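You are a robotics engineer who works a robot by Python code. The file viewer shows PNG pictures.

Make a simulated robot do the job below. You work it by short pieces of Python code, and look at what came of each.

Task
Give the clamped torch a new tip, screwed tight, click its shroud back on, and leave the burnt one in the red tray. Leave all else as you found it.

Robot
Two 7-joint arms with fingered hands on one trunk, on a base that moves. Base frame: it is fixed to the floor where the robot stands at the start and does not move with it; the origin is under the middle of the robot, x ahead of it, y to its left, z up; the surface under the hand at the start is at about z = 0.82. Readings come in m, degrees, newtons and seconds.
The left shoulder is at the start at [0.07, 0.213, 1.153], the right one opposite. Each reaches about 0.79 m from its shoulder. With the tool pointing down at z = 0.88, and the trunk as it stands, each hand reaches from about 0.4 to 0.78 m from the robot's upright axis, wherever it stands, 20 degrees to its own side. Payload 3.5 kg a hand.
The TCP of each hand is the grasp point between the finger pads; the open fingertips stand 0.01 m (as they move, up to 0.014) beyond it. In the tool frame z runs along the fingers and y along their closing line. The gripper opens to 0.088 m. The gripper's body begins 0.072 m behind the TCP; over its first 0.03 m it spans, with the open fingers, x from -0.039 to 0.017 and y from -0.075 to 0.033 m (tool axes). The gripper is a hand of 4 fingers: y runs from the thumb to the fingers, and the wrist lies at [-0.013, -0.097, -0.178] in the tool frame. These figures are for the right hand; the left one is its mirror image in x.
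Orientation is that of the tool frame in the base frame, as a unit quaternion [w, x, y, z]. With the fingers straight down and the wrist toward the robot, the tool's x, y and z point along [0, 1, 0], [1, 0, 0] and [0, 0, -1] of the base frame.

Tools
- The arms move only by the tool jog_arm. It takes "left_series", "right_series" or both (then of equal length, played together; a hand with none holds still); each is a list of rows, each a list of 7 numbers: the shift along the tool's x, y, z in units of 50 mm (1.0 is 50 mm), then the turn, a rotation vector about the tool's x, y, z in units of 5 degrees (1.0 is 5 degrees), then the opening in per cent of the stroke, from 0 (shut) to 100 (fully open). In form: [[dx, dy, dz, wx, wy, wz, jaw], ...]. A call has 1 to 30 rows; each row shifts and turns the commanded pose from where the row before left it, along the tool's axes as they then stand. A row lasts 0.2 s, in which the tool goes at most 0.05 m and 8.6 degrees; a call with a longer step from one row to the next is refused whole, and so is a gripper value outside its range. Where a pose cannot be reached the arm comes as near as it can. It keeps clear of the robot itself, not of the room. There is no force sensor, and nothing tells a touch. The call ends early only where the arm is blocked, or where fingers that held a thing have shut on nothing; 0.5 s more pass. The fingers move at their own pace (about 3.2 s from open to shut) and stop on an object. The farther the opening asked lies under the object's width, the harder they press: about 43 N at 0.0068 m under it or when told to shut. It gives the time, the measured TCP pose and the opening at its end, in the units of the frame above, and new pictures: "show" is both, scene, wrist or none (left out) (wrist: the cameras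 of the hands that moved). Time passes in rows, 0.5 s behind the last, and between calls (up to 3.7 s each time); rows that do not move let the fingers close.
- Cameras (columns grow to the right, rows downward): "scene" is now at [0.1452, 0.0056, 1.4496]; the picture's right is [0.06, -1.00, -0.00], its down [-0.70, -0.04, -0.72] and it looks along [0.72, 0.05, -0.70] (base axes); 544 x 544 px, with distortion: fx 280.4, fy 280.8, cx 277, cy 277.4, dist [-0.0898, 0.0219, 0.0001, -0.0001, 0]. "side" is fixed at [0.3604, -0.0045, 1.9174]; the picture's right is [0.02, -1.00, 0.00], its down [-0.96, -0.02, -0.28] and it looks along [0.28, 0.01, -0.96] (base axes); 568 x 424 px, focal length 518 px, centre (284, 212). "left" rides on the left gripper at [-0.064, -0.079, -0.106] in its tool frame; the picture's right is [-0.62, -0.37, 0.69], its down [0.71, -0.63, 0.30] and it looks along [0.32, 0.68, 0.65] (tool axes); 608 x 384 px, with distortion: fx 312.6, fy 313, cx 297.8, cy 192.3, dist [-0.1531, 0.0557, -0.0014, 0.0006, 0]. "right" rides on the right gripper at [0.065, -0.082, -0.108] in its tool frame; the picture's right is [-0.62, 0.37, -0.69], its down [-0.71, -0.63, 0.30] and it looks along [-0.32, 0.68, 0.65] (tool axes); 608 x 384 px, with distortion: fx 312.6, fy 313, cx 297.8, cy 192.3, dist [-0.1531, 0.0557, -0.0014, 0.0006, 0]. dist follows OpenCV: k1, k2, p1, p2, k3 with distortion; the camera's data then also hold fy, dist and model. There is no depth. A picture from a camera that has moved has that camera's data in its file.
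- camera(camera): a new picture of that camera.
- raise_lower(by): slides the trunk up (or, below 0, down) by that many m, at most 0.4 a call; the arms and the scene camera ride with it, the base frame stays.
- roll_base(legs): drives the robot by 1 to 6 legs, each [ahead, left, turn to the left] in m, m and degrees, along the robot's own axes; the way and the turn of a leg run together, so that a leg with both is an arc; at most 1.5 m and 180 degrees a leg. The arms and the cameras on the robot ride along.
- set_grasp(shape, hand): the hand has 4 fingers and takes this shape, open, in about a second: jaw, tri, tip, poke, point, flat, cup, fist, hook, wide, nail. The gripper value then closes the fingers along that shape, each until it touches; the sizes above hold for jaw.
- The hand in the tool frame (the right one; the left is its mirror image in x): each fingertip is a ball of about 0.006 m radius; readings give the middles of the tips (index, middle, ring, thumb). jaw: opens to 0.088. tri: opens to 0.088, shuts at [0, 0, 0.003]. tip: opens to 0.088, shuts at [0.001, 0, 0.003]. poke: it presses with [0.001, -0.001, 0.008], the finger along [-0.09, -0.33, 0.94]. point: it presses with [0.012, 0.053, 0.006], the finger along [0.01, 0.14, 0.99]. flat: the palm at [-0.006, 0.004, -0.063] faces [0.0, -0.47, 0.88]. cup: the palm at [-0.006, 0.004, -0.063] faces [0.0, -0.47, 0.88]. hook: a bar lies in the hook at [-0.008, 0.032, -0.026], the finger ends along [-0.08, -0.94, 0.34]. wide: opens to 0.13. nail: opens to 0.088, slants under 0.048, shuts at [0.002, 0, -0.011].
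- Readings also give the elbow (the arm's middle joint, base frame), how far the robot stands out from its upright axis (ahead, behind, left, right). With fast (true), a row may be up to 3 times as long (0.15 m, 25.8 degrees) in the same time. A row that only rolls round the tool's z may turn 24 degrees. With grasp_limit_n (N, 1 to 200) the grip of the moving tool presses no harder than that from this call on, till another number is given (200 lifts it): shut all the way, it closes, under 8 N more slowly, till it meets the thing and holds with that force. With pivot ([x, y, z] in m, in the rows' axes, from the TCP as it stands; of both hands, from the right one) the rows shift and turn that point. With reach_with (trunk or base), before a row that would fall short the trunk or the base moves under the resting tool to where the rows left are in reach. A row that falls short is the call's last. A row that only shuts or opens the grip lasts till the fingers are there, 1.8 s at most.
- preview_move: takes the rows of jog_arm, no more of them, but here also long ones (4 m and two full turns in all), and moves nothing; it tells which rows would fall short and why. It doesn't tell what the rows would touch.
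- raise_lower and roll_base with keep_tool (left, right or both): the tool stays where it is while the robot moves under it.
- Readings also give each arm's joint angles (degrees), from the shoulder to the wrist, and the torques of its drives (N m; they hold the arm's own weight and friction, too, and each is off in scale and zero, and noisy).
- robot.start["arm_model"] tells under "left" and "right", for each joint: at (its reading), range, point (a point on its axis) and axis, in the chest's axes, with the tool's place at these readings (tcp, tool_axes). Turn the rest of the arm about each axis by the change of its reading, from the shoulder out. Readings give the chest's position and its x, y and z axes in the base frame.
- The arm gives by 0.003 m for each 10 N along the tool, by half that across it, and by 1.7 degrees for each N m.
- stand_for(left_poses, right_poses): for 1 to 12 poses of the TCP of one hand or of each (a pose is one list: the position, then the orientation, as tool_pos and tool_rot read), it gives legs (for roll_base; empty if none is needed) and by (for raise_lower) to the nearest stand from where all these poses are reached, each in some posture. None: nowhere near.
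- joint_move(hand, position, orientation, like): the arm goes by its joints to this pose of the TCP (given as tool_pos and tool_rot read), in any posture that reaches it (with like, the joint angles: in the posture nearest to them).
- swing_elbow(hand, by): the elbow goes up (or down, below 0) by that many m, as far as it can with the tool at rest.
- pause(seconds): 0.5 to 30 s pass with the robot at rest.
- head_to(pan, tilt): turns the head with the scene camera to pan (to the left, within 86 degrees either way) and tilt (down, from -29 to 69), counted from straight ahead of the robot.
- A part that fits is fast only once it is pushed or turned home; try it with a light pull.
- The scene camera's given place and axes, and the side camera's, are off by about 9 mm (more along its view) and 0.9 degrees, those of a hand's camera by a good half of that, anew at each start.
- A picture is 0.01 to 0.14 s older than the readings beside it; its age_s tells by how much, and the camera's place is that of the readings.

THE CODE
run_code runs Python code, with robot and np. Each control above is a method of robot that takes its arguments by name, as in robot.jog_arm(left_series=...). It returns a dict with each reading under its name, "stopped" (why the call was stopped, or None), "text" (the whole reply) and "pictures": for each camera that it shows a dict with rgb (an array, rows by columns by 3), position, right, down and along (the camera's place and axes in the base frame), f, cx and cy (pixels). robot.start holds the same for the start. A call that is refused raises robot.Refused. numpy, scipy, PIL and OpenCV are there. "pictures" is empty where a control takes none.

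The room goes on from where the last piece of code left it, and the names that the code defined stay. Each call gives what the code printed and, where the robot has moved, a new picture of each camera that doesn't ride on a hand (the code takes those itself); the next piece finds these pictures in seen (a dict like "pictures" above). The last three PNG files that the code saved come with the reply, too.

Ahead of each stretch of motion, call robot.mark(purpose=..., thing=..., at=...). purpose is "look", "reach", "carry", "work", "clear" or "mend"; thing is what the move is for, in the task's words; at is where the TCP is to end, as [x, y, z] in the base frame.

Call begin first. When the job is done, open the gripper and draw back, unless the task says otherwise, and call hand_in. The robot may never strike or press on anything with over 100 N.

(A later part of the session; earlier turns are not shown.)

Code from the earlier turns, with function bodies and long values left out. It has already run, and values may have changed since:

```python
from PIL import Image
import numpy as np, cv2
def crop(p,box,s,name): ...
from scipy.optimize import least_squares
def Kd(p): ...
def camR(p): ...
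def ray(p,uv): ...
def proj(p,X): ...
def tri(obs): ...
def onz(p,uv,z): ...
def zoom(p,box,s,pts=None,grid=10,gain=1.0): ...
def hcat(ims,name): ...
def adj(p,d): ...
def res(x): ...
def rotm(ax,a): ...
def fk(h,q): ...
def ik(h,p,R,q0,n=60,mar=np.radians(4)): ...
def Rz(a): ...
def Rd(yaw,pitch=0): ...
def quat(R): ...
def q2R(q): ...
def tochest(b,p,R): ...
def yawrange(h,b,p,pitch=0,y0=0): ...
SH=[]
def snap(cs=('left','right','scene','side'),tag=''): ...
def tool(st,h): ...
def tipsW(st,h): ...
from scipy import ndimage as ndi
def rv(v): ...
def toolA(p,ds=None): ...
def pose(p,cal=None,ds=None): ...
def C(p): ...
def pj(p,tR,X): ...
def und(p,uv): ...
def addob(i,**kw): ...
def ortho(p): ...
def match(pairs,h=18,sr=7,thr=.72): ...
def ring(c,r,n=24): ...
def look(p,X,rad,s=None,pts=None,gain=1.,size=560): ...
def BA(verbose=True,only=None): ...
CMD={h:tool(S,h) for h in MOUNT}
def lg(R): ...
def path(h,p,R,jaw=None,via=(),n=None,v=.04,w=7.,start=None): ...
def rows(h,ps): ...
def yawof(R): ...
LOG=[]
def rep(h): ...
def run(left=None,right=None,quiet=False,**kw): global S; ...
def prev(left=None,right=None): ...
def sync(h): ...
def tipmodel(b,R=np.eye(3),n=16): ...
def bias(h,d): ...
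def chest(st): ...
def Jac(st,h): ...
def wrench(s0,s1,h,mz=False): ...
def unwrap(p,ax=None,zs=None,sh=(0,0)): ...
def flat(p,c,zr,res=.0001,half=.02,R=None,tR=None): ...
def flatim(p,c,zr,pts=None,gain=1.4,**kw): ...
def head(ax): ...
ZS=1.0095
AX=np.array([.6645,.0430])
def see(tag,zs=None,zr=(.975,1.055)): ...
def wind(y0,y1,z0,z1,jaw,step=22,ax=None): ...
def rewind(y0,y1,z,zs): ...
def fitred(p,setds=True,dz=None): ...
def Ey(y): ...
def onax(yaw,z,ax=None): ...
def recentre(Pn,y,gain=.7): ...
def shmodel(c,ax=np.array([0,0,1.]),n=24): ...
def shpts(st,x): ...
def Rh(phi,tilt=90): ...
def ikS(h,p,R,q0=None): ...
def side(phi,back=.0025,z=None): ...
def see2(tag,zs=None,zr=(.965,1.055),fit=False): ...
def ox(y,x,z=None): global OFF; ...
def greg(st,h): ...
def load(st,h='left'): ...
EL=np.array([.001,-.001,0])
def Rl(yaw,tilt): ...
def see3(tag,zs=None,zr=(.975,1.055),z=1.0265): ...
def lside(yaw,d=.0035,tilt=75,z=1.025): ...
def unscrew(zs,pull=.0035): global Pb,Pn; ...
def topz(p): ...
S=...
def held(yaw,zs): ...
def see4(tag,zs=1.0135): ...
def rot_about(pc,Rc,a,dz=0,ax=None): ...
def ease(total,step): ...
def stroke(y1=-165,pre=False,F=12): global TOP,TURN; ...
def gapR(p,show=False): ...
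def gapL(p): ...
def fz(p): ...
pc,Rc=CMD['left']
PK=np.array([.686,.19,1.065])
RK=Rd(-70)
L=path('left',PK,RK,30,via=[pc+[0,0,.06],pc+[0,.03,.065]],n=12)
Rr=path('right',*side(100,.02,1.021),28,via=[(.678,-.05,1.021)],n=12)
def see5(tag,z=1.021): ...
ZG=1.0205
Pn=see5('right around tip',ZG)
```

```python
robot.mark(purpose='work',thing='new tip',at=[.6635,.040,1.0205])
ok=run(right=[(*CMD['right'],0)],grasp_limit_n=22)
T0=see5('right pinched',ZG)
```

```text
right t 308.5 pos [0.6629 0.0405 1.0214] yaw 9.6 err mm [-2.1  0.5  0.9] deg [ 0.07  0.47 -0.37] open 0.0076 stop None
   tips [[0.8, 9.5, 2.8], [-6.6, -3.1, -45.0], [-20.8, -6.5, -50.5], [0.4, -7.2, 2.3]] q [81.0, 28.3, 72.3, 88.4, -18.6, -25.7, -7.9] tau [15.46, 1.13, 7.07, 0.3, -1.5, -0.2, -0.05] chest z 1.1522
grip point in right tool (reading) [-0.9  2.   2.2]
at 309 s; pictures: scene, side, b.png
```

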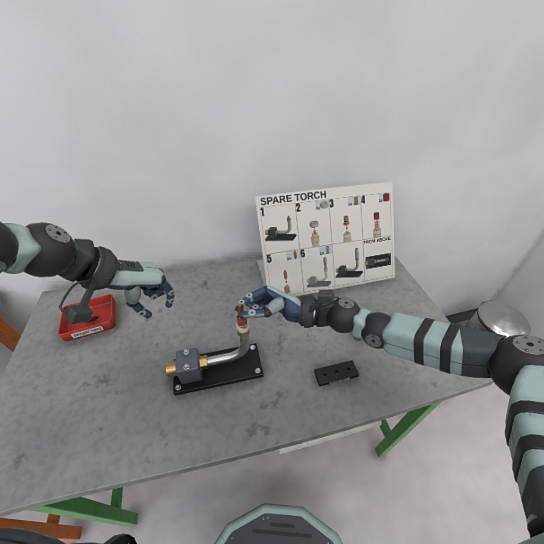

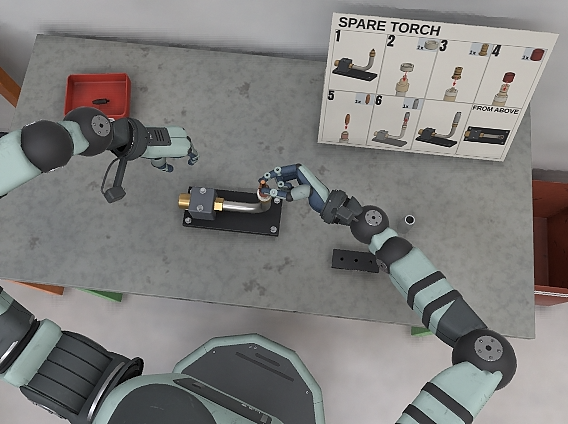

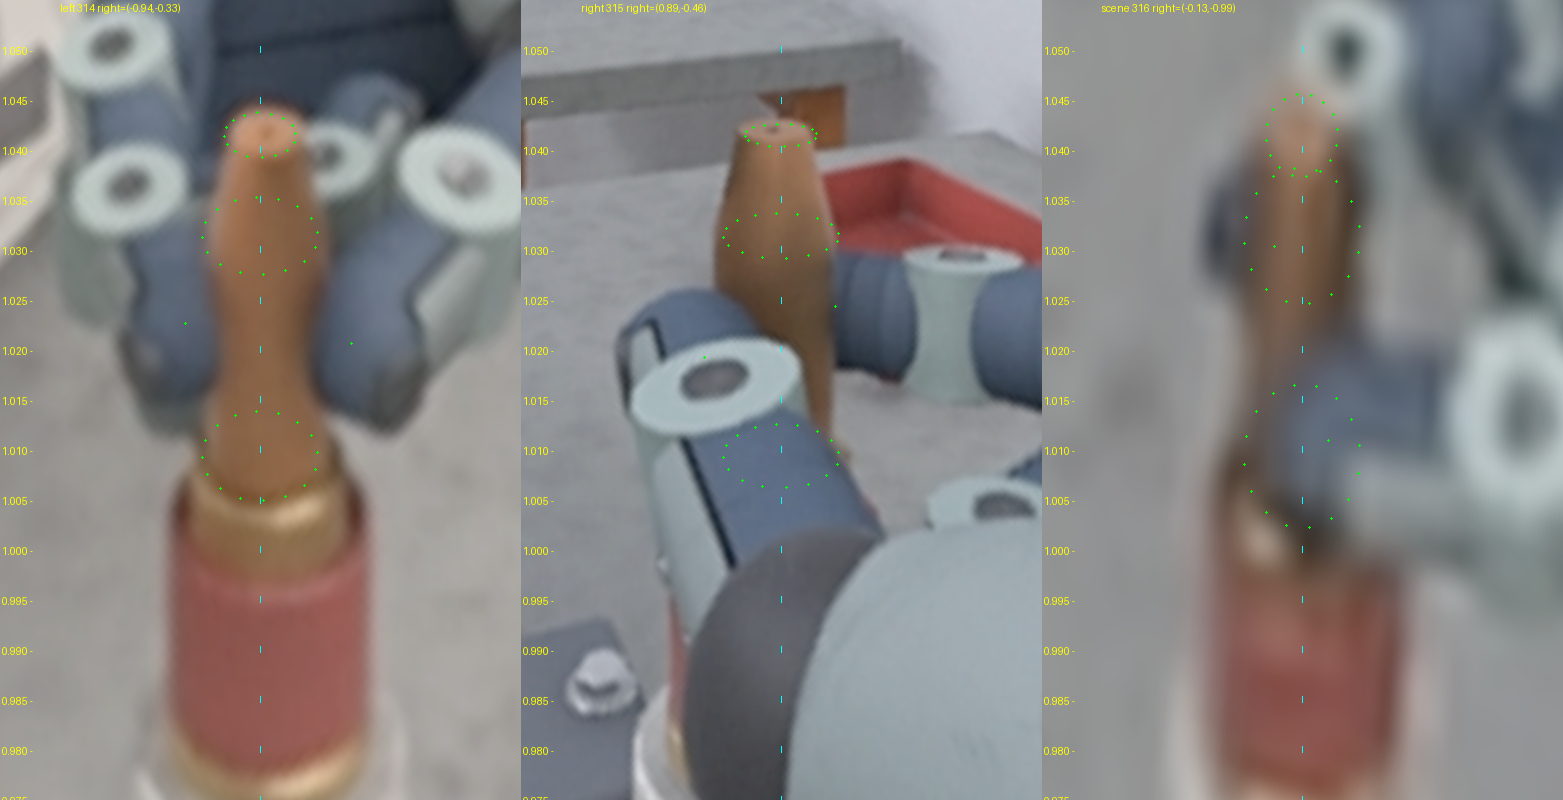

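```python
bias('right',[-.0008,.0003,0])
def sd2(phi,d,y):
    R=Rh(phi);return np.r_[AX,ZG]-R@[0,y,d],R
ok=run(right=[(*sd2(97,.0036,.001),0),(*sd2(92,.0042,.001),0),(*sd2(87,.0042,.0012),0),(*sd2(84,.0042,.0012),0)],grasp_limit_n=200)
T1=see5('tighten 16',ZG)
```

```text
right t 309.7 pos [0.6588 0.0431 1.0221] yaw -5.4 err mm [-4.1  4.2  1.6] deg [0.08 0.51 0.55] open 0.0104 stop None
   tips [[0.3, 13.6, 3.5], [-6.9, -2.1, -49.7], [-21.0, -4.7, -54.1], [0.1, -1.9, -0.2]] q [79.9, 33.1, 71.5, 102.9, -21.0, -2.0, -13.2] tau [15.13, 4.36, 9.07, -3.16, -2.17, 1.9, 0.14] chest z 1.1511
grip point in right tool (reading) [-1.5  5.7  0.4]
at 310 s; pictures: scene, side, b.png
```

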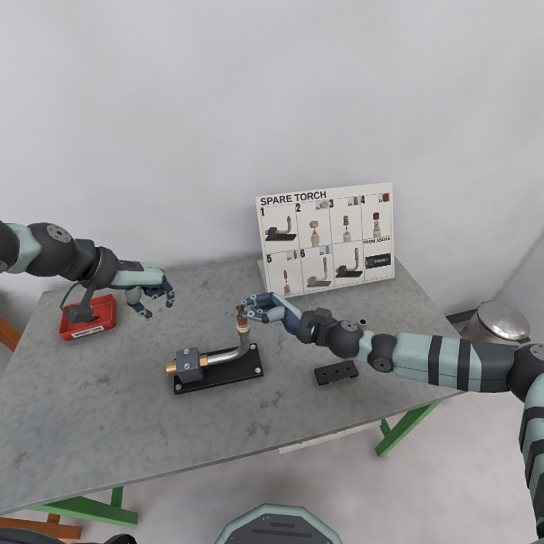

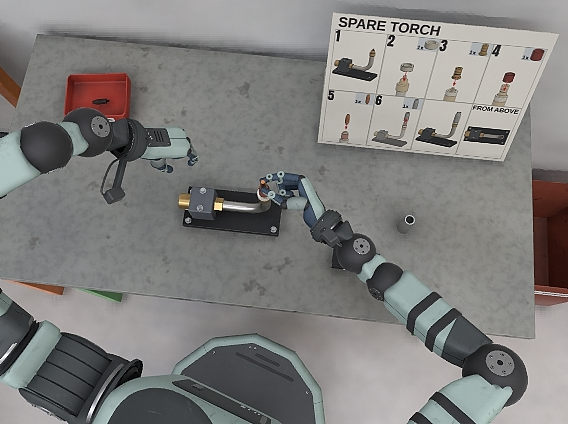

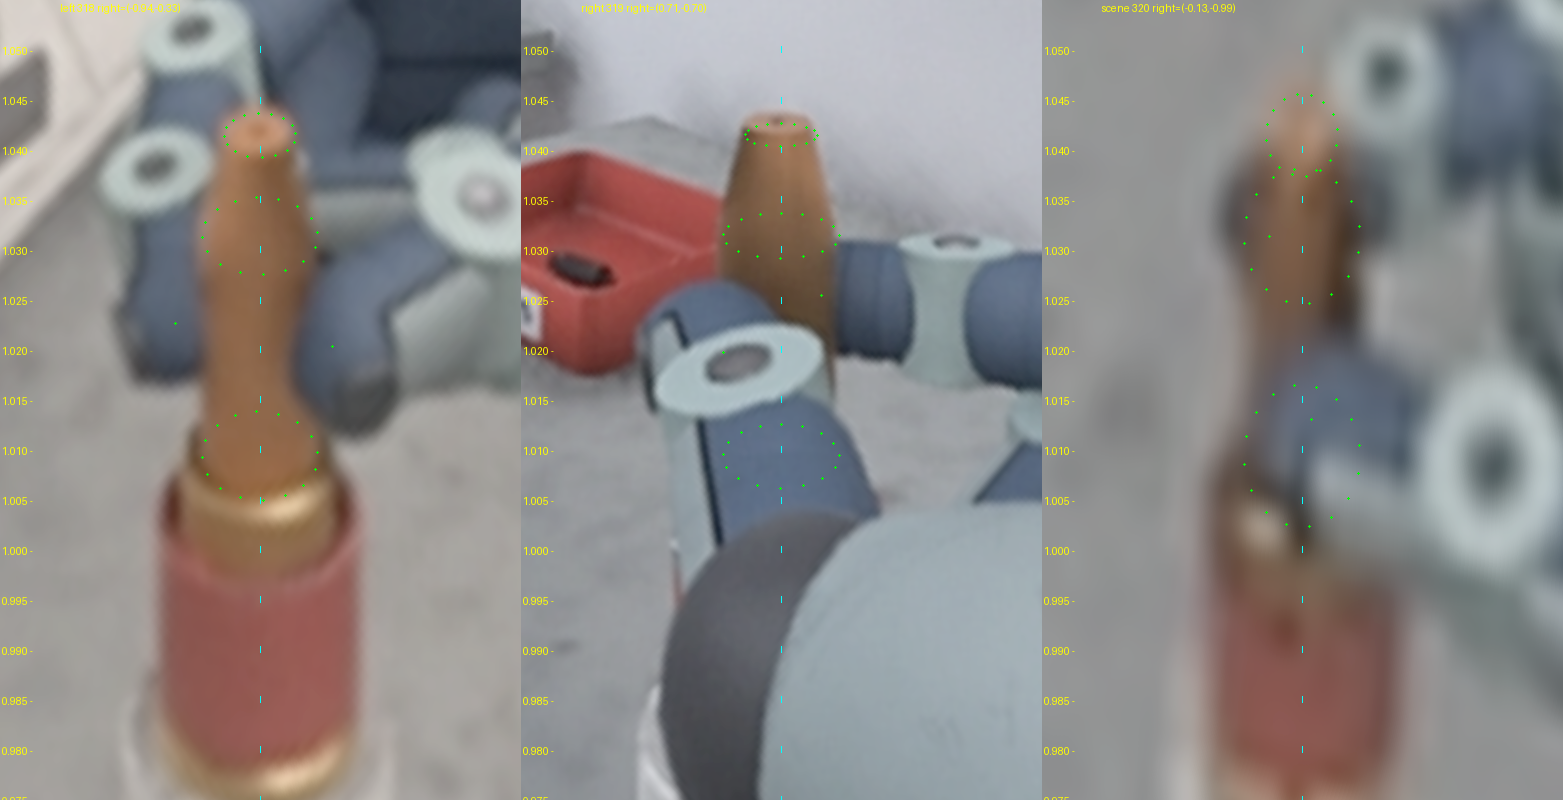

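```python
ok=run(right=[(*sd2(f,.0042,.0015),0) for f in(81,76,71,68)])
T2=see5('tighten 32',ZG)
```

```text
right t 311.0 pos [0.6585 0.0421 1.0213] yaw -21.8 err mm [-3.   2.4  0.8] deg [-0.07  0.25  0.21] open 0.0107 stop None
   tips [[0.3, 13.6, 3.5], [-6.9, -2.1, -49.7], [-21.0, -2.8, -56.2], [0.2, -3.0, -0.3]] q [74.6, 33.1, 73.3, 113.4, -27.6, 22.4, -23.3] tau [13.65, 4.94, 7.48, -2.42, -1.91, 1.47, 0.11] chest z 1.1515
grip point in right tool (reading) [-0.8  5.2  3.1]
at 311 s; pictures: scene, side, b.png
```

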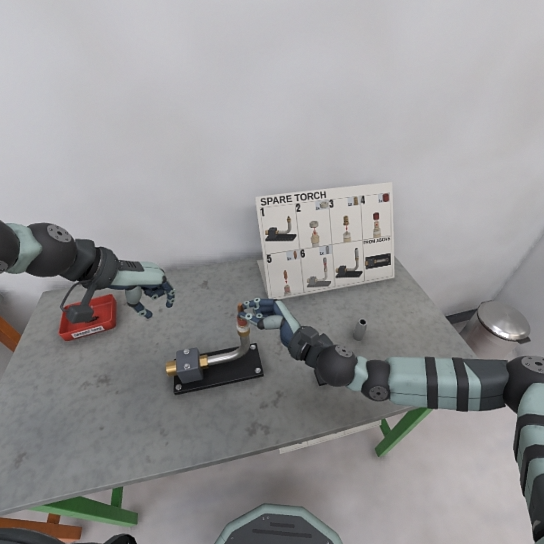

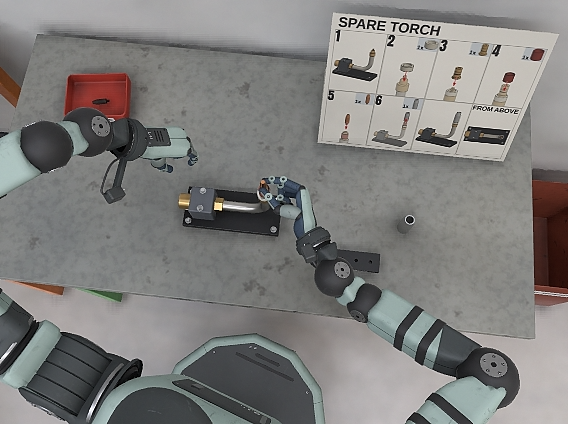

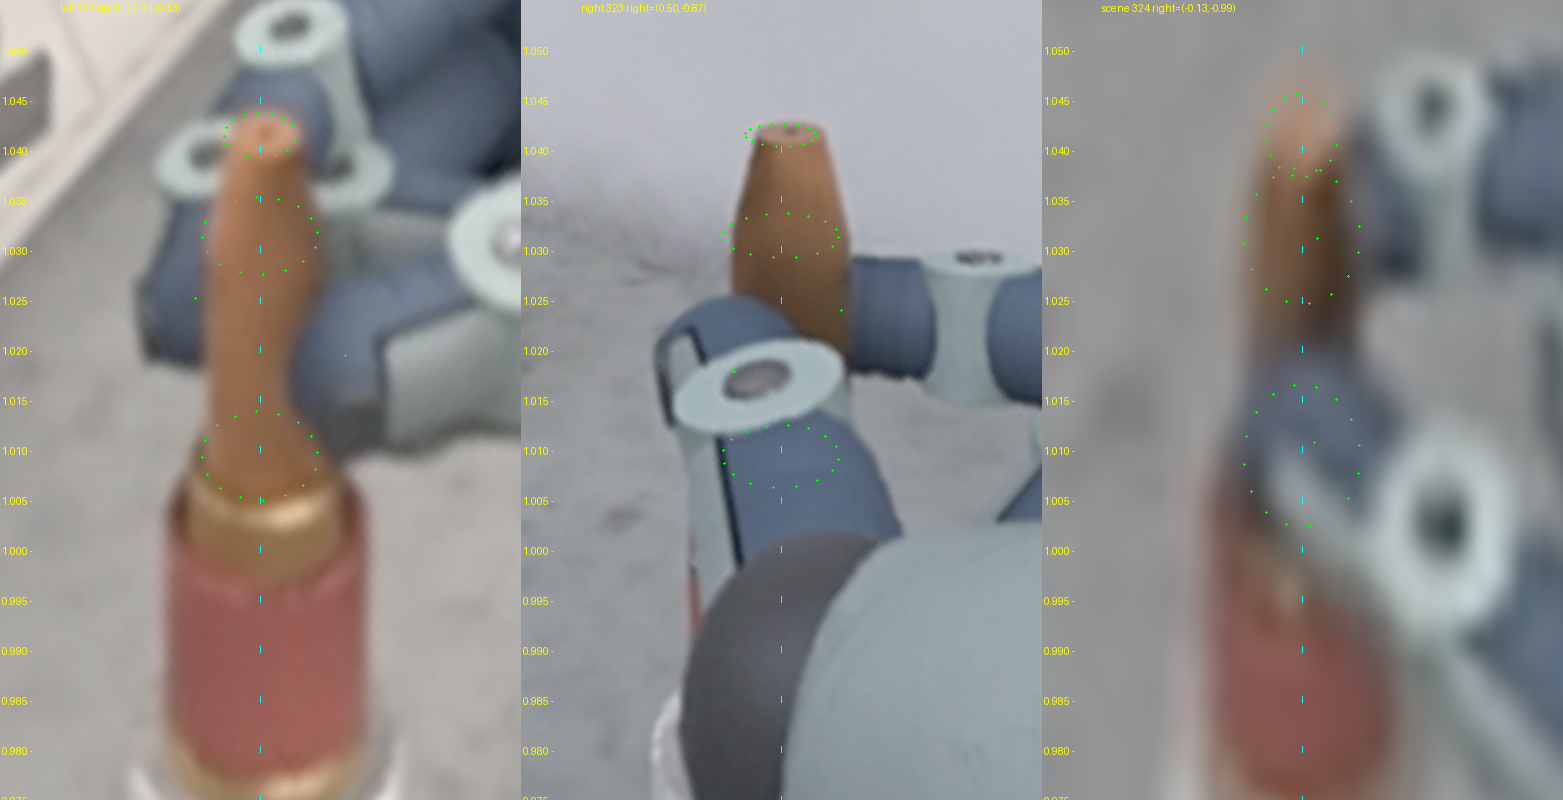

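```python
def avg(cam,n=12):
    a=[robot.camera(camera=cam)['pictures'][cam]['rgb'].astype(float) for _ in range(n)]
    print(np.std(a,0).mean());return np.mean(a,0)
AR=avg('right',6);AL=avg('left',6)
def enh(a,box,s=10,sig=4):
    g=a[box[1]:box[3],box[0]:box[2]].astype(float).mean(2);h=g-ndi.gaussian_filter(g,sig)
    return Image.fromarray(np.clip(128+h*14,0,255).astype(np.uint8)).resize(((box[2]-box[0])*s,(box[3]-box[1])*s),Image.BICUBIC)
u,v=pj(T2['right'],pose(T2['right']),np.r_[AX,1.034])[0].astype(int);bx=(u-20,v-20,u+20,v+20)
hcat([enh(a,bx,9,2) for a in(T0['right']['rgb'],T1['right']['rgb'],T2['right']['rgb'],AR)],'a.png')
u,v=pj(T2['left'],pose(T2['left']),np.r_[AX,1.0])[0].astype(int);bx=(u-22,v-22,u+22,v+22)
hcat([zoom(a.astype(np.uint8),bx,8,gain=1.2) for a in(T0['left']['rgb'],T1['left']['rgb'],T2['left']['rgb'],AL)],'b.png')
```

```text
5.512551497821009
4.499960721772546
at 311 s; pictures: a.png, b.png
```

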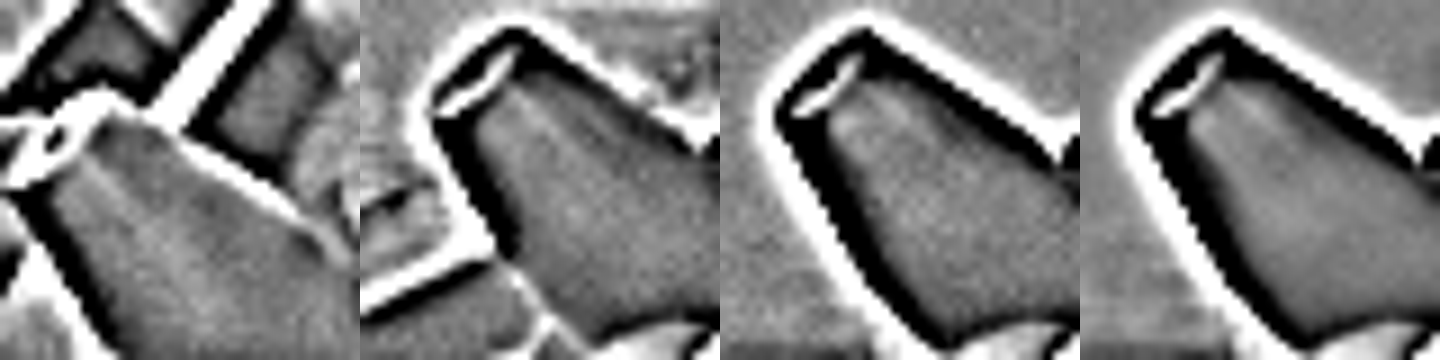

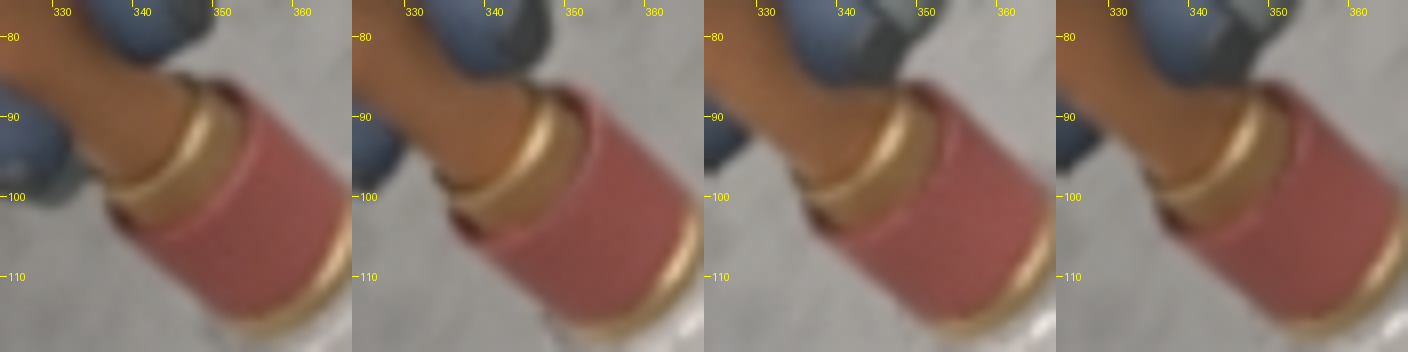

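```python
AL2=avg('left',24)
ok=run(right=[(*sd2(f,.0040,.0018),0) for f in(65,60,55,52)])
T3=see5('tighten 48',ZG)
AL3=avg('left',24)
```

```text
7.8450264110676144
right t 313.2 pos [0.6605 0.0383 1.0217] yaw -38.5 err mm [-0.1 -2.7  1.2] deg [ 0.    0.36 -0.54] open 0.0 stop stopped in row 4 (right hand): the held thing left the tool; the commanded pose is now the measured one
   tips [[5.8, -21.2, -9.8], [-7.7, 2.6, -44.1], [-21.2, -5.8, -49.1], [-3.4, 17.8, -7.8]] q [66.9, 26.6, 74.0, 118.2, -47.8, 43.7, -44.4] tau [12.47, -0.01, 6.59, 2.7, -0.81, -0.53, 0.06] chest z 1.1527
t: 313.2
left_tool_pos: [0.6874, 0.1888, 1.0611]
left_tool_rot: [0.002, 0.985, 0.172, -0.001]
left_opening: 0.0279
left_shape: tip
left_fingertips: [[-0.0015, 0.0187, 0.003], [0.0083, -0.0034, -0.0394], [0.0217, -0.0068, -0.0473], [0.0003, -0.0199, 0.0027]]
left_joint angles: [163.7, 59.7, 26.9, 118.6, 39.9, -25.4, -74.8]
left_joint torques: [11.36, -11.13, 4.34, -2.83, -0.63, -0.16, 0.02]
left_elbow: [0.492, 0.5014, 1.3007]
right_tool_pos: [0.6605, 0.0383, 1.0217]
right_tool_rot: [-0.308, 0.639, 0.306, 0.635]
right_opening: 0.0
right_shape: tip
right_fingertips: [[0.0058, -0.0212, -0.0098], [-0.0077, 0.0026, -0.0441], [-0.0212, -0.0058, -0.0491], [-0.0034, 0.0178, -0.0078]]
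right_joint angles: [66.9, 26.6, 74.0, 118.2, -47.8, 43.7, -44.4]
right_joint torques: [12.47, -0.01, 6.59, 2.7, -0.81, -0.53, 0.06]
right_elbow: [0.3495, -0.2923, 1.0366]
right joints allow a turn about the tool's z of: [20.0, -210.0]
trunk travel left (down, up): [-0.716, 0.124]
robot x, y, heading: [0.1813, 0.1282, -23.6]
stands out: [0.51, 0.265, 0.54, 0.384]
chest position: [0.1831, 0.1337, 1.1527]
chest axes: [[0.9187, -0.395, -0.0027], [0.395, 0.9187, -0.0011], [0.0029, -0.0001, 1.0]]
head pan, tilt: [3.6, 44.1]
stopped in row 4 (right hand): the held thing left the tool; the commanded pose is now the measured one
grip point in right tool (reading) [-1.2  0.2  6.2]
5.141890108635872
at 313 s; pictures: scene, side, b.png
```

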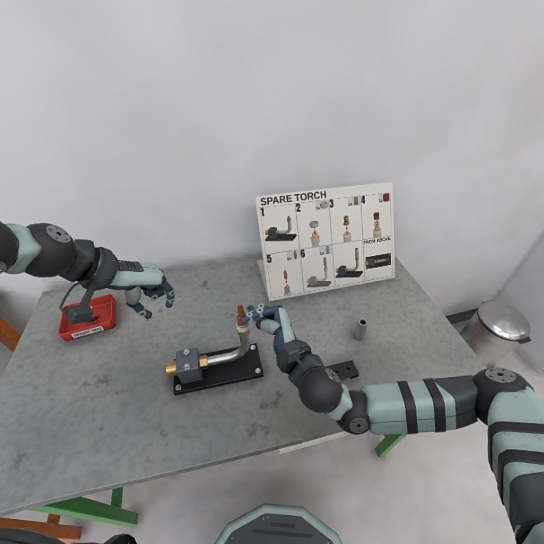

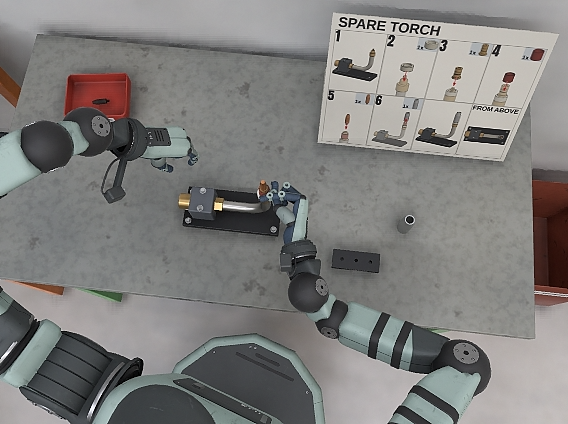

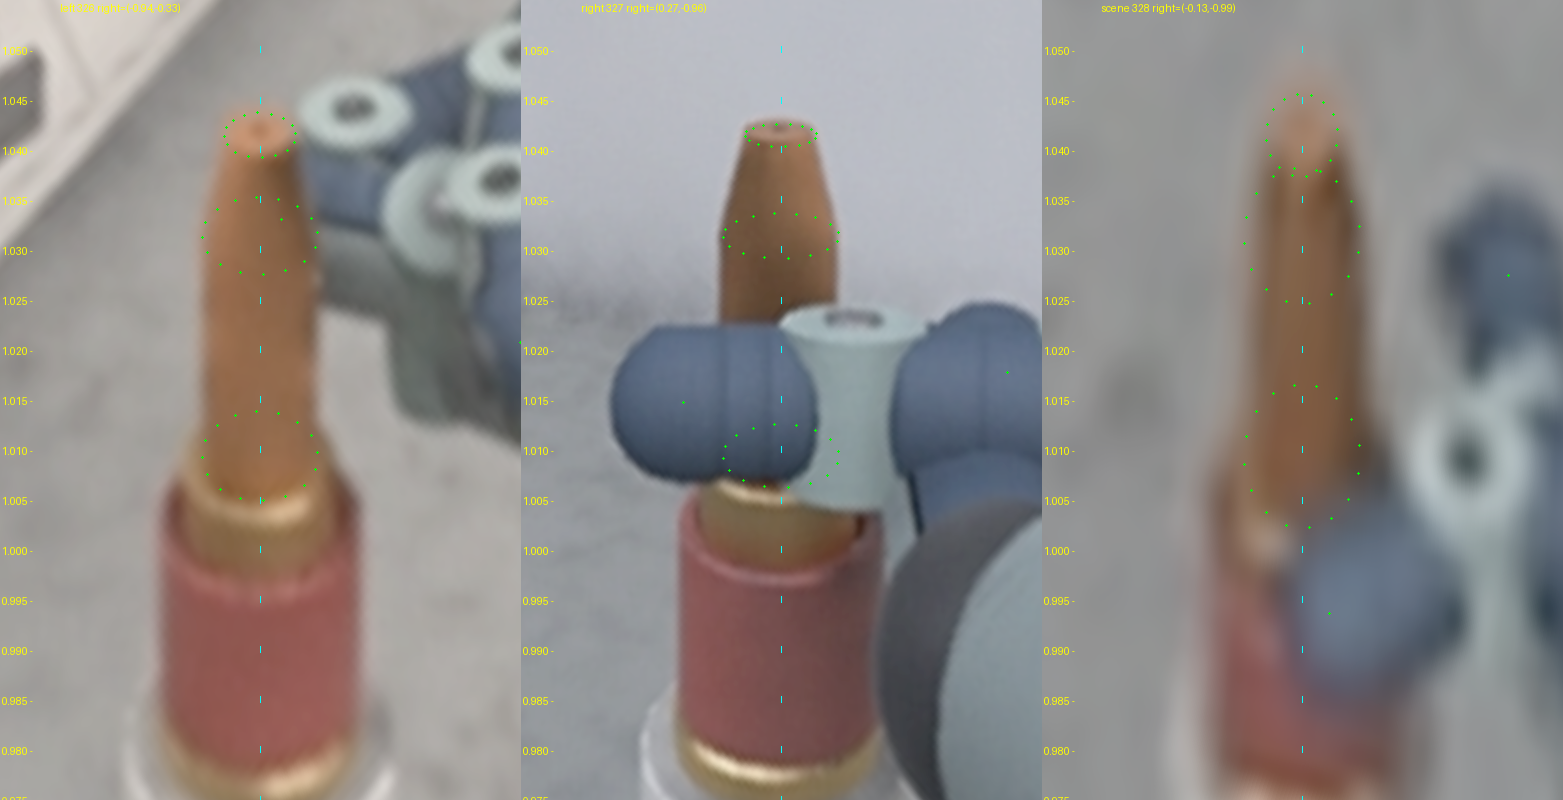

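```python
def reg(a,b,c,r,hp=3):
    f=lambda x:np.log(x.astype(float)+8)
    A=f(a);B=f(b);A=A-ndi.gaussian_filter(A,(hp,hp,0))*0;
    yy,xx=np.mgrid[-r:r+.01:.5,-r:r+.01:.5];m=xx**2+yy**2<=r*r;yy=yy[m]+c[1];xx=xx[m]+c[0]
    va=np.stack([ndi.map_coordinates(A[...,k],[yy,xx],order=3) for k in range(3)],1)
    Bs=[ndi.spline_filter(B[...,k]) for k in range(3)]
    D=np.c_[np.ones(len(xx)),xx-c[0],yy-c[1]];P=np.eye(len(xx))-D@np.linalg.pinv(D)
    def res(d):
        vb=np.stack([ndi.map_coordinates(Bs[k],[yy+d[1],xx+d[0]],order=3,prefilter=False) for k in range(3)],1)
        return (P@(vb-va)).ravel()
    s=least_squares(res,[0.01,0.01],diff_step=None,x_scale=.1);return s.x,np.sqrt((s.fun**2).mean())
p=T3['left'];uv=lambda z:pj(p,pose(p),np.r_[AX,z])[0]
up=uv(1.04)-uv(1.039);sc=np.linalg.norm(up);up/=sc;print(up,sc)
for nm,im in(('306',SH[306]['rgb']),('310',SH[310]['rgb']),('T0',T0['left']['rgb']),('T1',T1['left']['rgb']),('AL',AL),('AL2',AL2),('T3',T3['left']['rgb'])):
    d0,e0=reg(AL3,im,uv(.968),11);d1,e1=reg(AL3,im,uv(1.0405),3);d2,e2=reg(AL3,im,uv(1.005),3.5)
    print(nm,d0.round(2),round(e0,3),'top mm',((d1-d0)@up/sc).round(3),round(e1,3),'band mm',((d2-d0)@up/sc).round(3),round(e2,3))
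hcat([Image.fromarray(T3[c]['rgb']) for c in('left','right')],'a.png')
```

```text
[-0.7606024  -0.64921798] 1.0807375309937555
306 [0.3  1.55] 0.052 top mm 0.046 0.045 band mm 0.036 0.032
310 [0.47 0.74] 0.054 top mm 0.064 0.025 band mm 0.056 0.068
T0 [0.36 0.22] 0.036 top mm 0.009 0.035 band mm -0.231 0.051
T1 [-0.63  0.36] 0.047 top mm -0.209 0.021 band mm -0.173 0.043
AL [-0.17  0.11] 0.042 top mm 0.05 0.023 band mm -0.01 0.051
AL2 [-0.16  0.11] 0.042 top mm 0.047 0.023 band mm -0.006 0.051
T3 [ 0. -0.] 0.006 top mm 0.023 0.008 band mm 0.004 0.01
at 313 s; pictures: a.png
```

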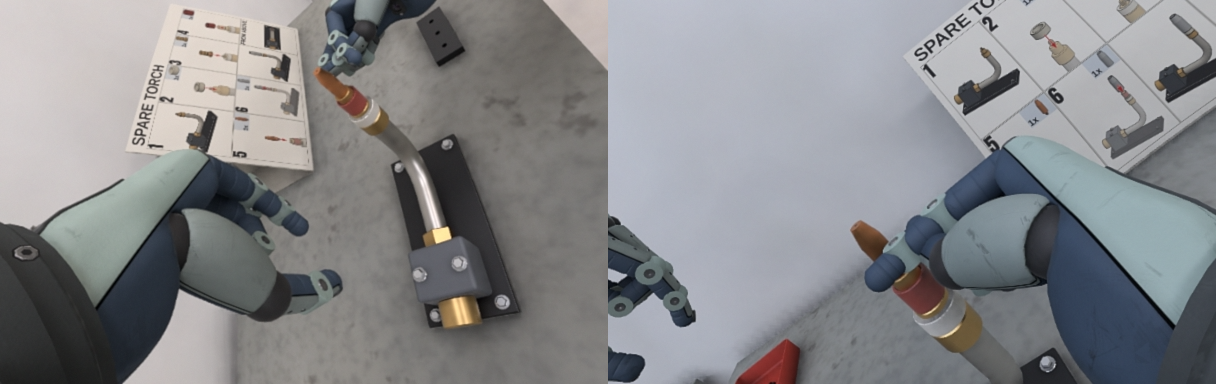

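```python
sync('right')
robot.mark(purpose='mend',thing='new tip',at=[.665,.04,1.0205])
pc,Rc=CMD['right']
pb=pc-.02*Rc[:,2]
a=[(pc-.008*Rc[:,2],Rc,0),(pb,Rc,0)]
a+=[(*sd2(52+(103-52)*s,.027,0),30) for s in ease(51,7)]
ok=run(right=a,grasp_limit_n=22)
Pn=see5('right back',ZG)
```

```text
right t 315.8 pos [0.6699 0.014  1.0199] yaw 13.0 err mm [-0.7 -2.7 -0.6] deg [ 0.01 -0.11 -0.03] open 0.0279 stop None
   tips [[0.8, 18.4, 3.4], [-7.8, -2.7, -38.5], [-20.9, -5.9, -47.8], [-0.3, -21.0, 1.9]] q [81.9, 27.5, 70.4, 80.9, -21.8, -35.2, -4.6] tau [14.8, 0.44, 6.89, -0.32, -1.31, -0.12, 0.02] chest z 1.1531
grip point in right tool (reading) [ 0.6  1.2 29.5]
at 316 s; pictures: scene, side, b.png
```

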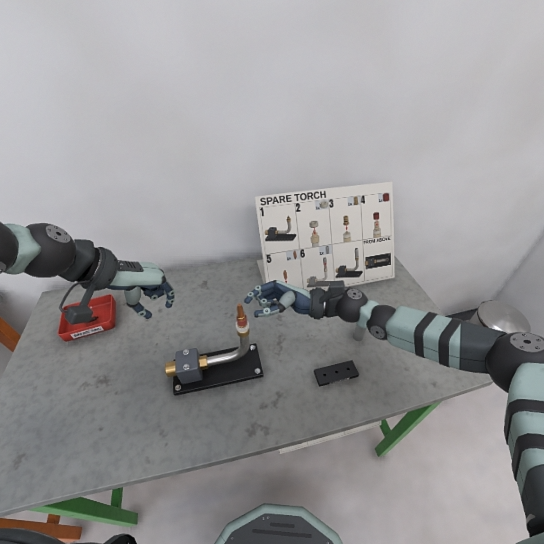

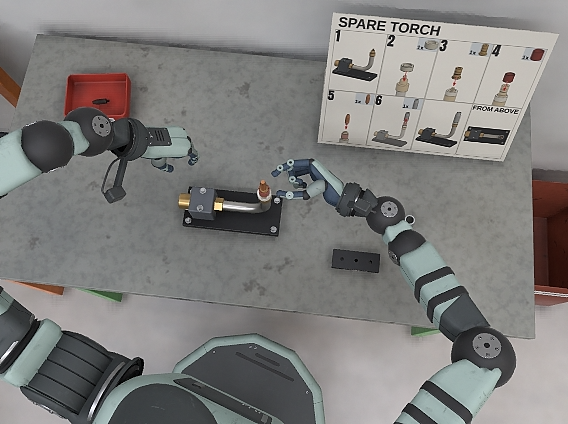

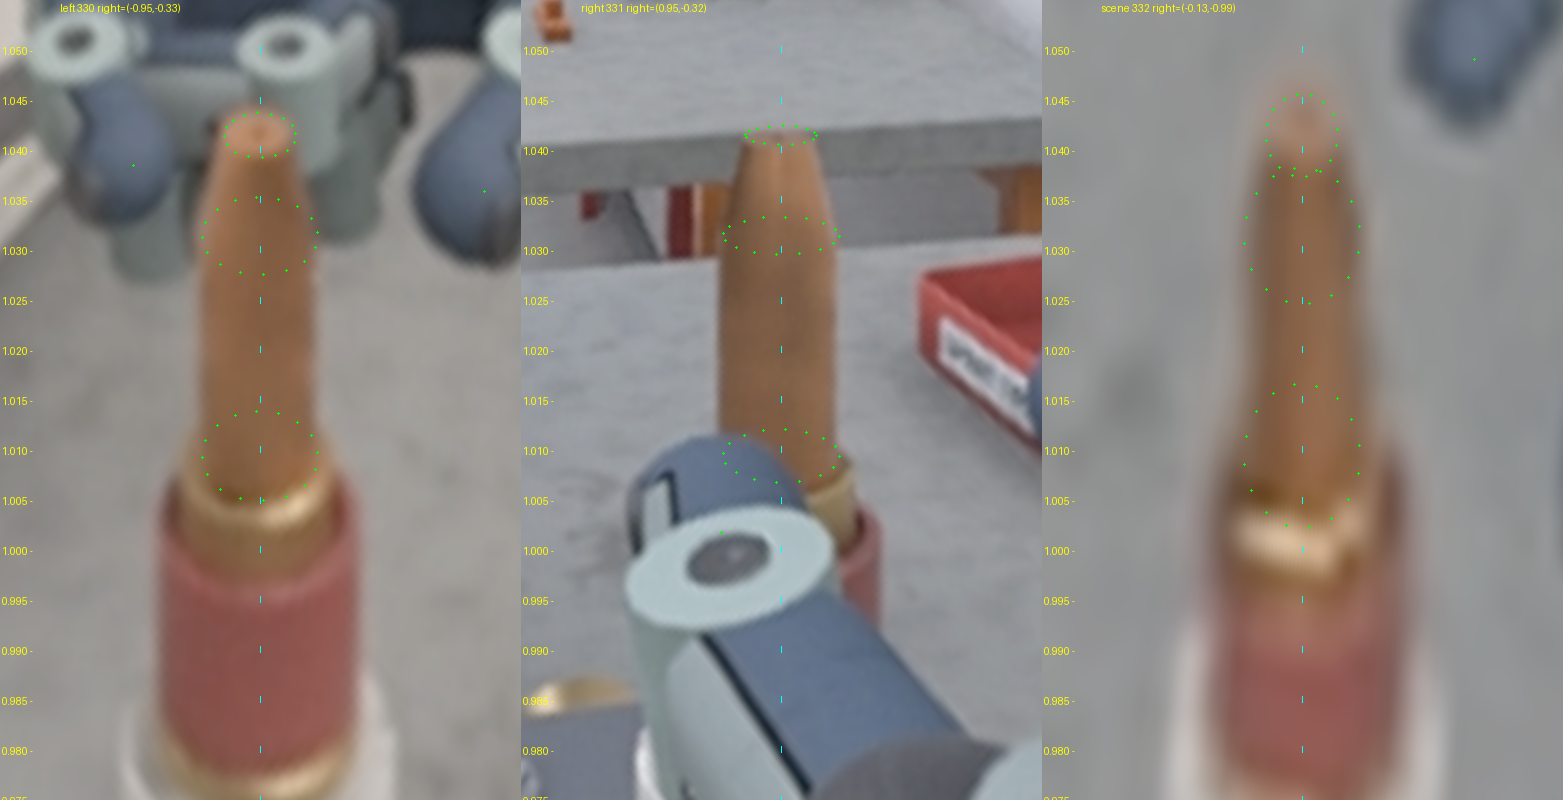

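```python
AL4=avg('left',16)
bias('right',[-.0005,-.001,-.0003])
ok=run(right=path('right',*sd2(103,.003,0),21,n=4))
Pn=see5('right around tip 2',ZG)
AR5=avg('right',10);AL5=avg('left',10)
```

```text
6.159490834709301
right t 317.2 pos [0.6651 0.0399 1.0195] yaw 12.9 err mm [-0.1 -0.2 -1. ] deg [ 0.03 -0.23 -0.14] open 0.016 stop None
   tips [[0.0, 15.2, 4.1], [-7.1, -3.3, -39.9], [-20.9, -5.9, -47.8], [-0.1, -16.3, 3.4]] q [82.1, 25.9, 69.8, 83.9, -21.7, -30.9, -5.7] tau [15.24, 0.14, 6.91, -0.19, -1.35, -0.13, 0.03] chest z 1.1531
grip point in right tool (reading) [1.  0.1 3.2]
6.222153235666017
5.513648751636641
at 317 s; pictures: scene, side, b.png
```

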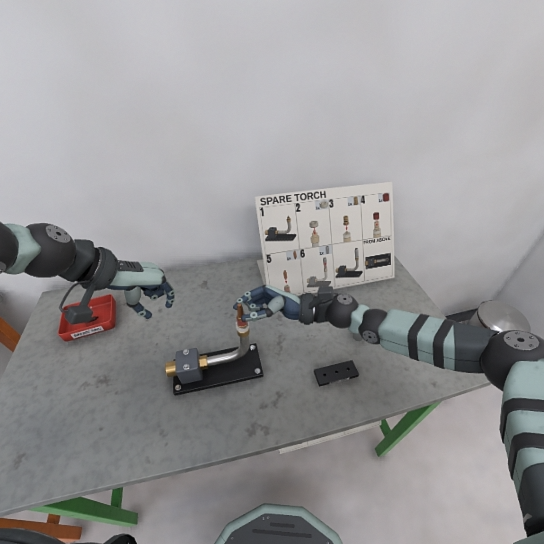

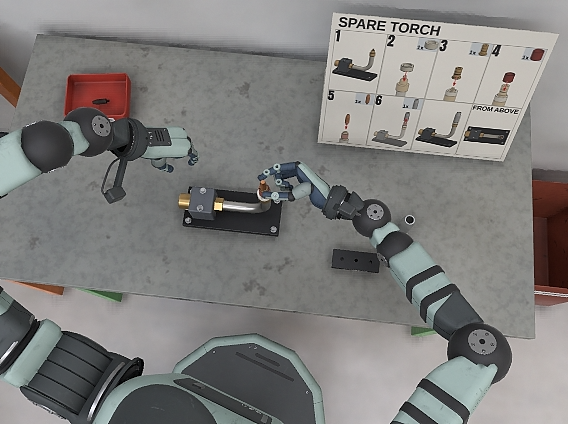

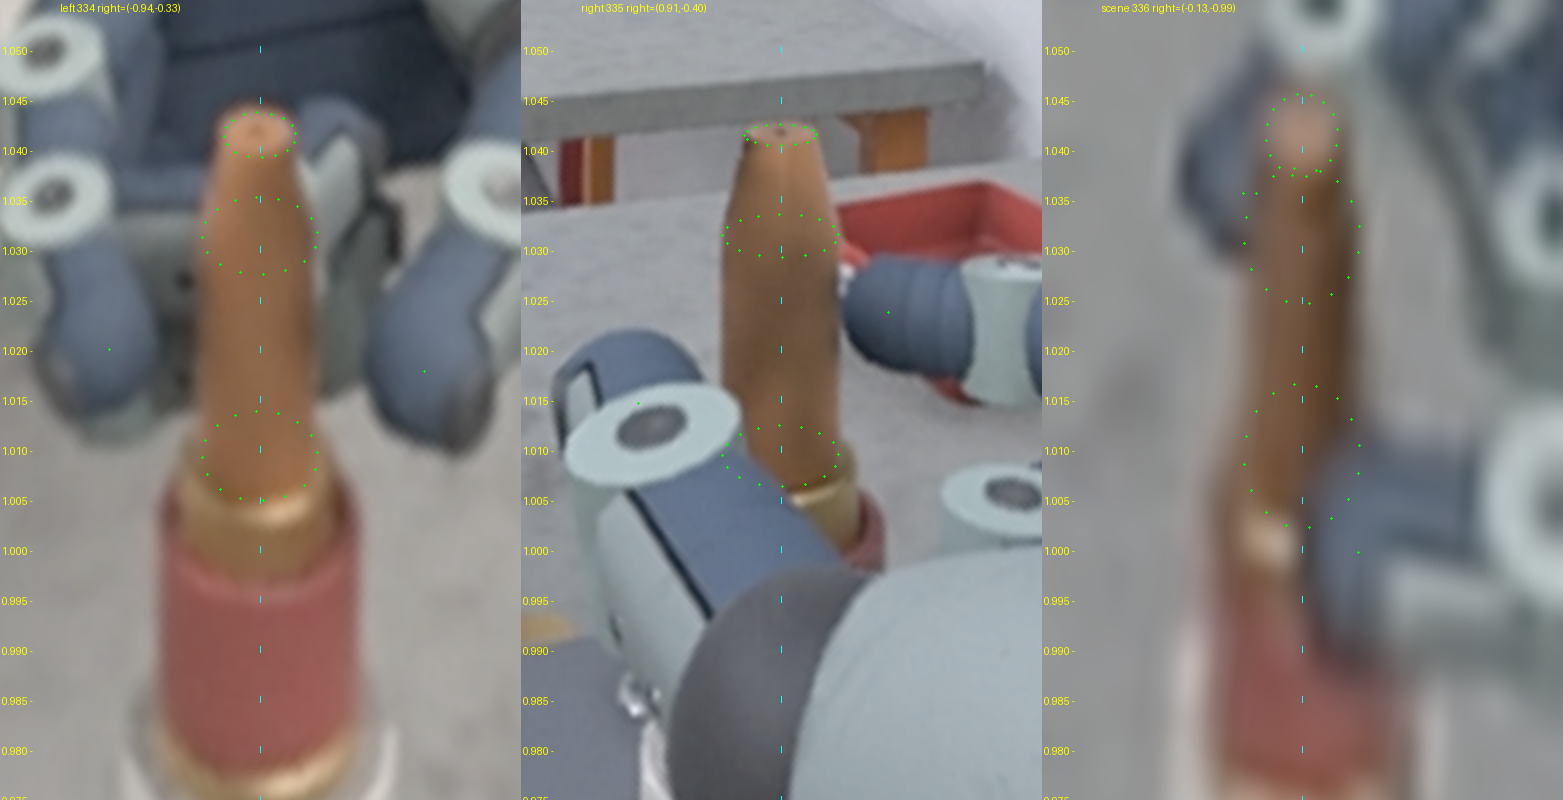

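```python
robot.mark(purpose='work',thing='new tip',at=[.6625,.0405,1.0205])
ok=run(right=[(*sd2(103,.0025,.0005),18),(*sd2(103,.0025,.0005),0)],grasp_limit_n=22)
U0=snap(('left','right'),'pinched 2')
f=np.array(S['right_fingertips'])
if ok and f[0,1]-f[3,1]>.015:
    ok=run(right=[(*sd2(ph,d,.001),0) for ph,d in((100,.003),(95,.0034),(90,.0034),(86,.0034))],grasp_limit_n=200)
U1=see5('tighten2 17',ZG)
```

```text
right t 318.7 pos [0.6643 0.0397 1.0196] yaw 12.7 err mm [-0.3 -0.8 -0.9] deg [-0.09 -0.24 -0.26] open 0.0077 stop None
   tips [[1.3, 10.1, 2.8], [-6.6, -3.4, -43.7], [-20.7, -5.8, -50.0], [-0.4, -8.3, 1.7]] q [82.1, 26.1, 69.7, 84.3, -21.7, -30.6, -5.8] tau [15.45, -0.09, 7.43, 0.1, -1.44, 0.07, -0.06] chest z 1.1531
right t 320.1 pos [0.6585 0.0413 1.0194] yaw -3.5 err mm [-4.8  1.6 -1.1] deg [0.06 0.06 0.5 ] open 0.0099 stop None
   tips [[0.0, 13.7, 2.5], [-7.3, -1.4, -48.9], [-21.1, -3.0, -54.8], [0.3, -3.1, 0.0]] q [80.4, 32.2, 70.4, 100.7, -21.9, -5.2, -12.4] tau [16.19, 1.37, 8.3, -2.93, -2.0, 1.6, 0.08] chest z 1.1527
grip point in right tool (reading) [1.1 5.9 2.1]
at 320 s; pictures: scene, side, b.png
```

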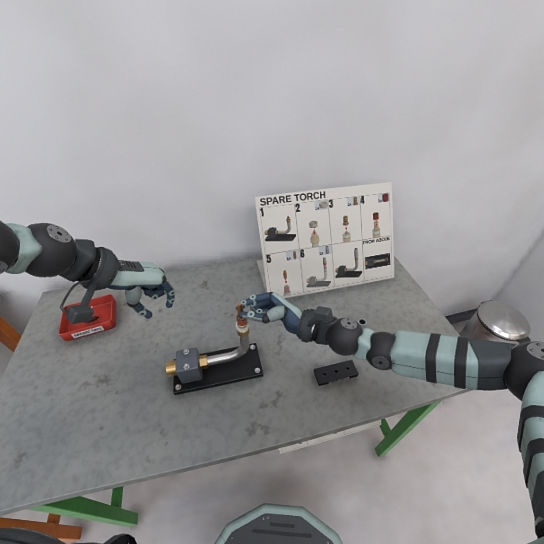

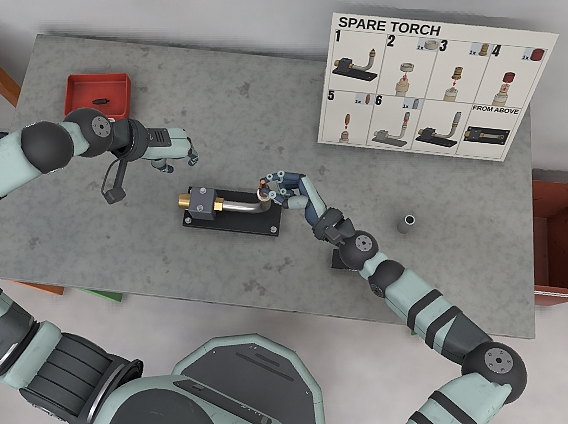

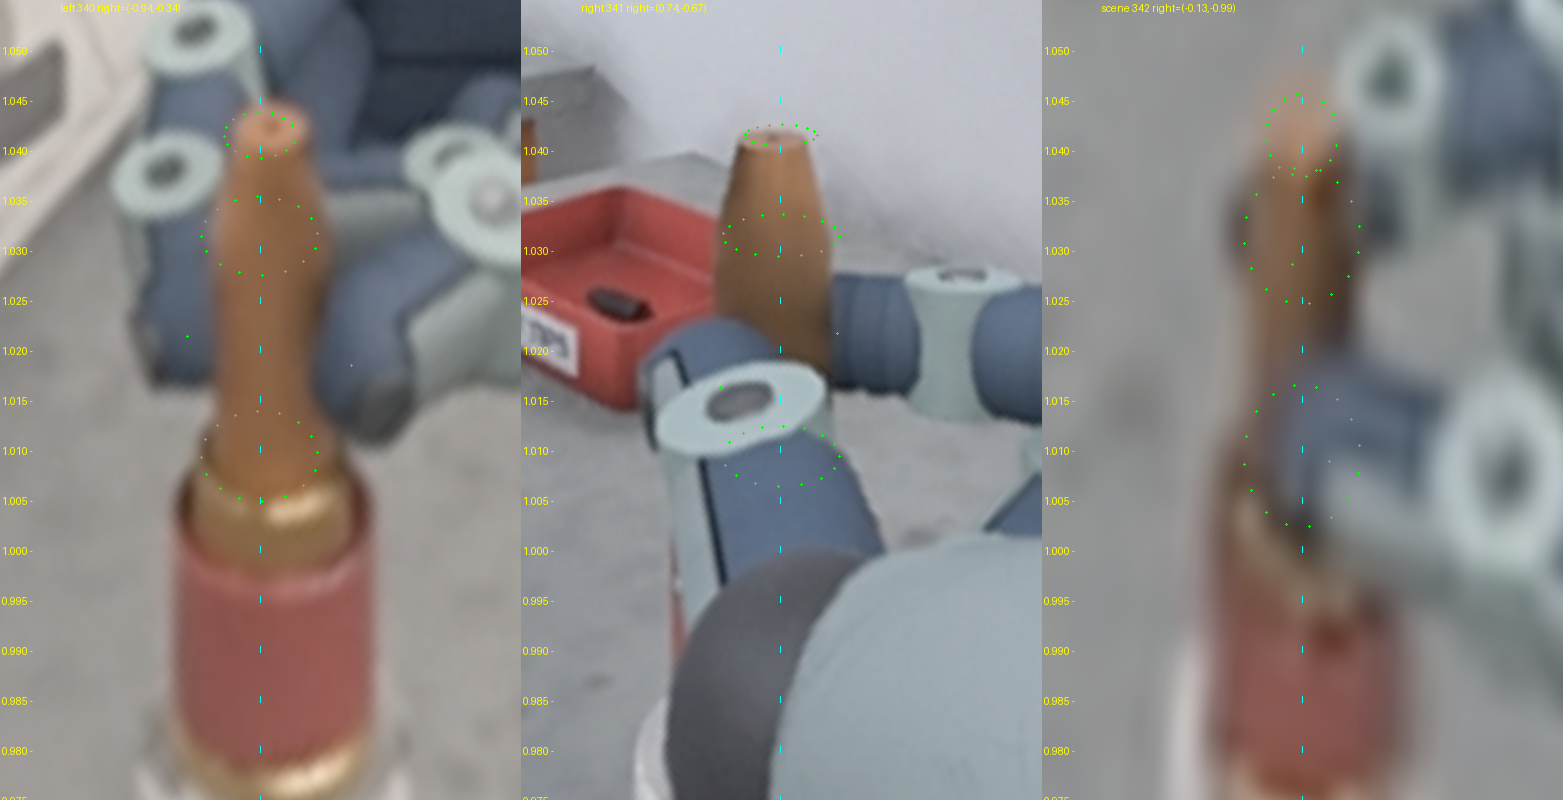

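```python
ok=run(right=[(*sd2(f,.003,.0015),0) for f in(83,78,73,68,65)])
U2=see5('tighten2 38',ZG)
bx=(240,205,350,315)
hcat([zoom(P['right'],bx,4,gain=1.3) for P in(U0,U1,U2)],'a.png')
hcat([zoom(P['right'],bx,4,gain=1.3) for P in(T0,T1,T2)],'c.png')
```

```text
right t 321.4 pos [0.6569 0.0443 1.0201] yaw -24.1 err mm [-5.   3.4 -0.4] deg [-0.02 -0.11  0.87] open 0.0115 stop None
   tips [[0.1, 15.5, 3.4], [-7.3, -1.4, -48.9], [-21.1, -3.0, -54.8], [-0.3, -0.2, -1.3]] q [75.1, 31.7, 70.7, 114.2, -32.0, 26.2, -25.4] tau [14.03, 2.7, 8.36, -2.05, -2.29, 1.49, 0.01] chest z 1.153
grip point in right tool (reading) [0.4 7.5 1.9]
at 321 s; pictures: scene, side, b.png, a.png, c.png
```

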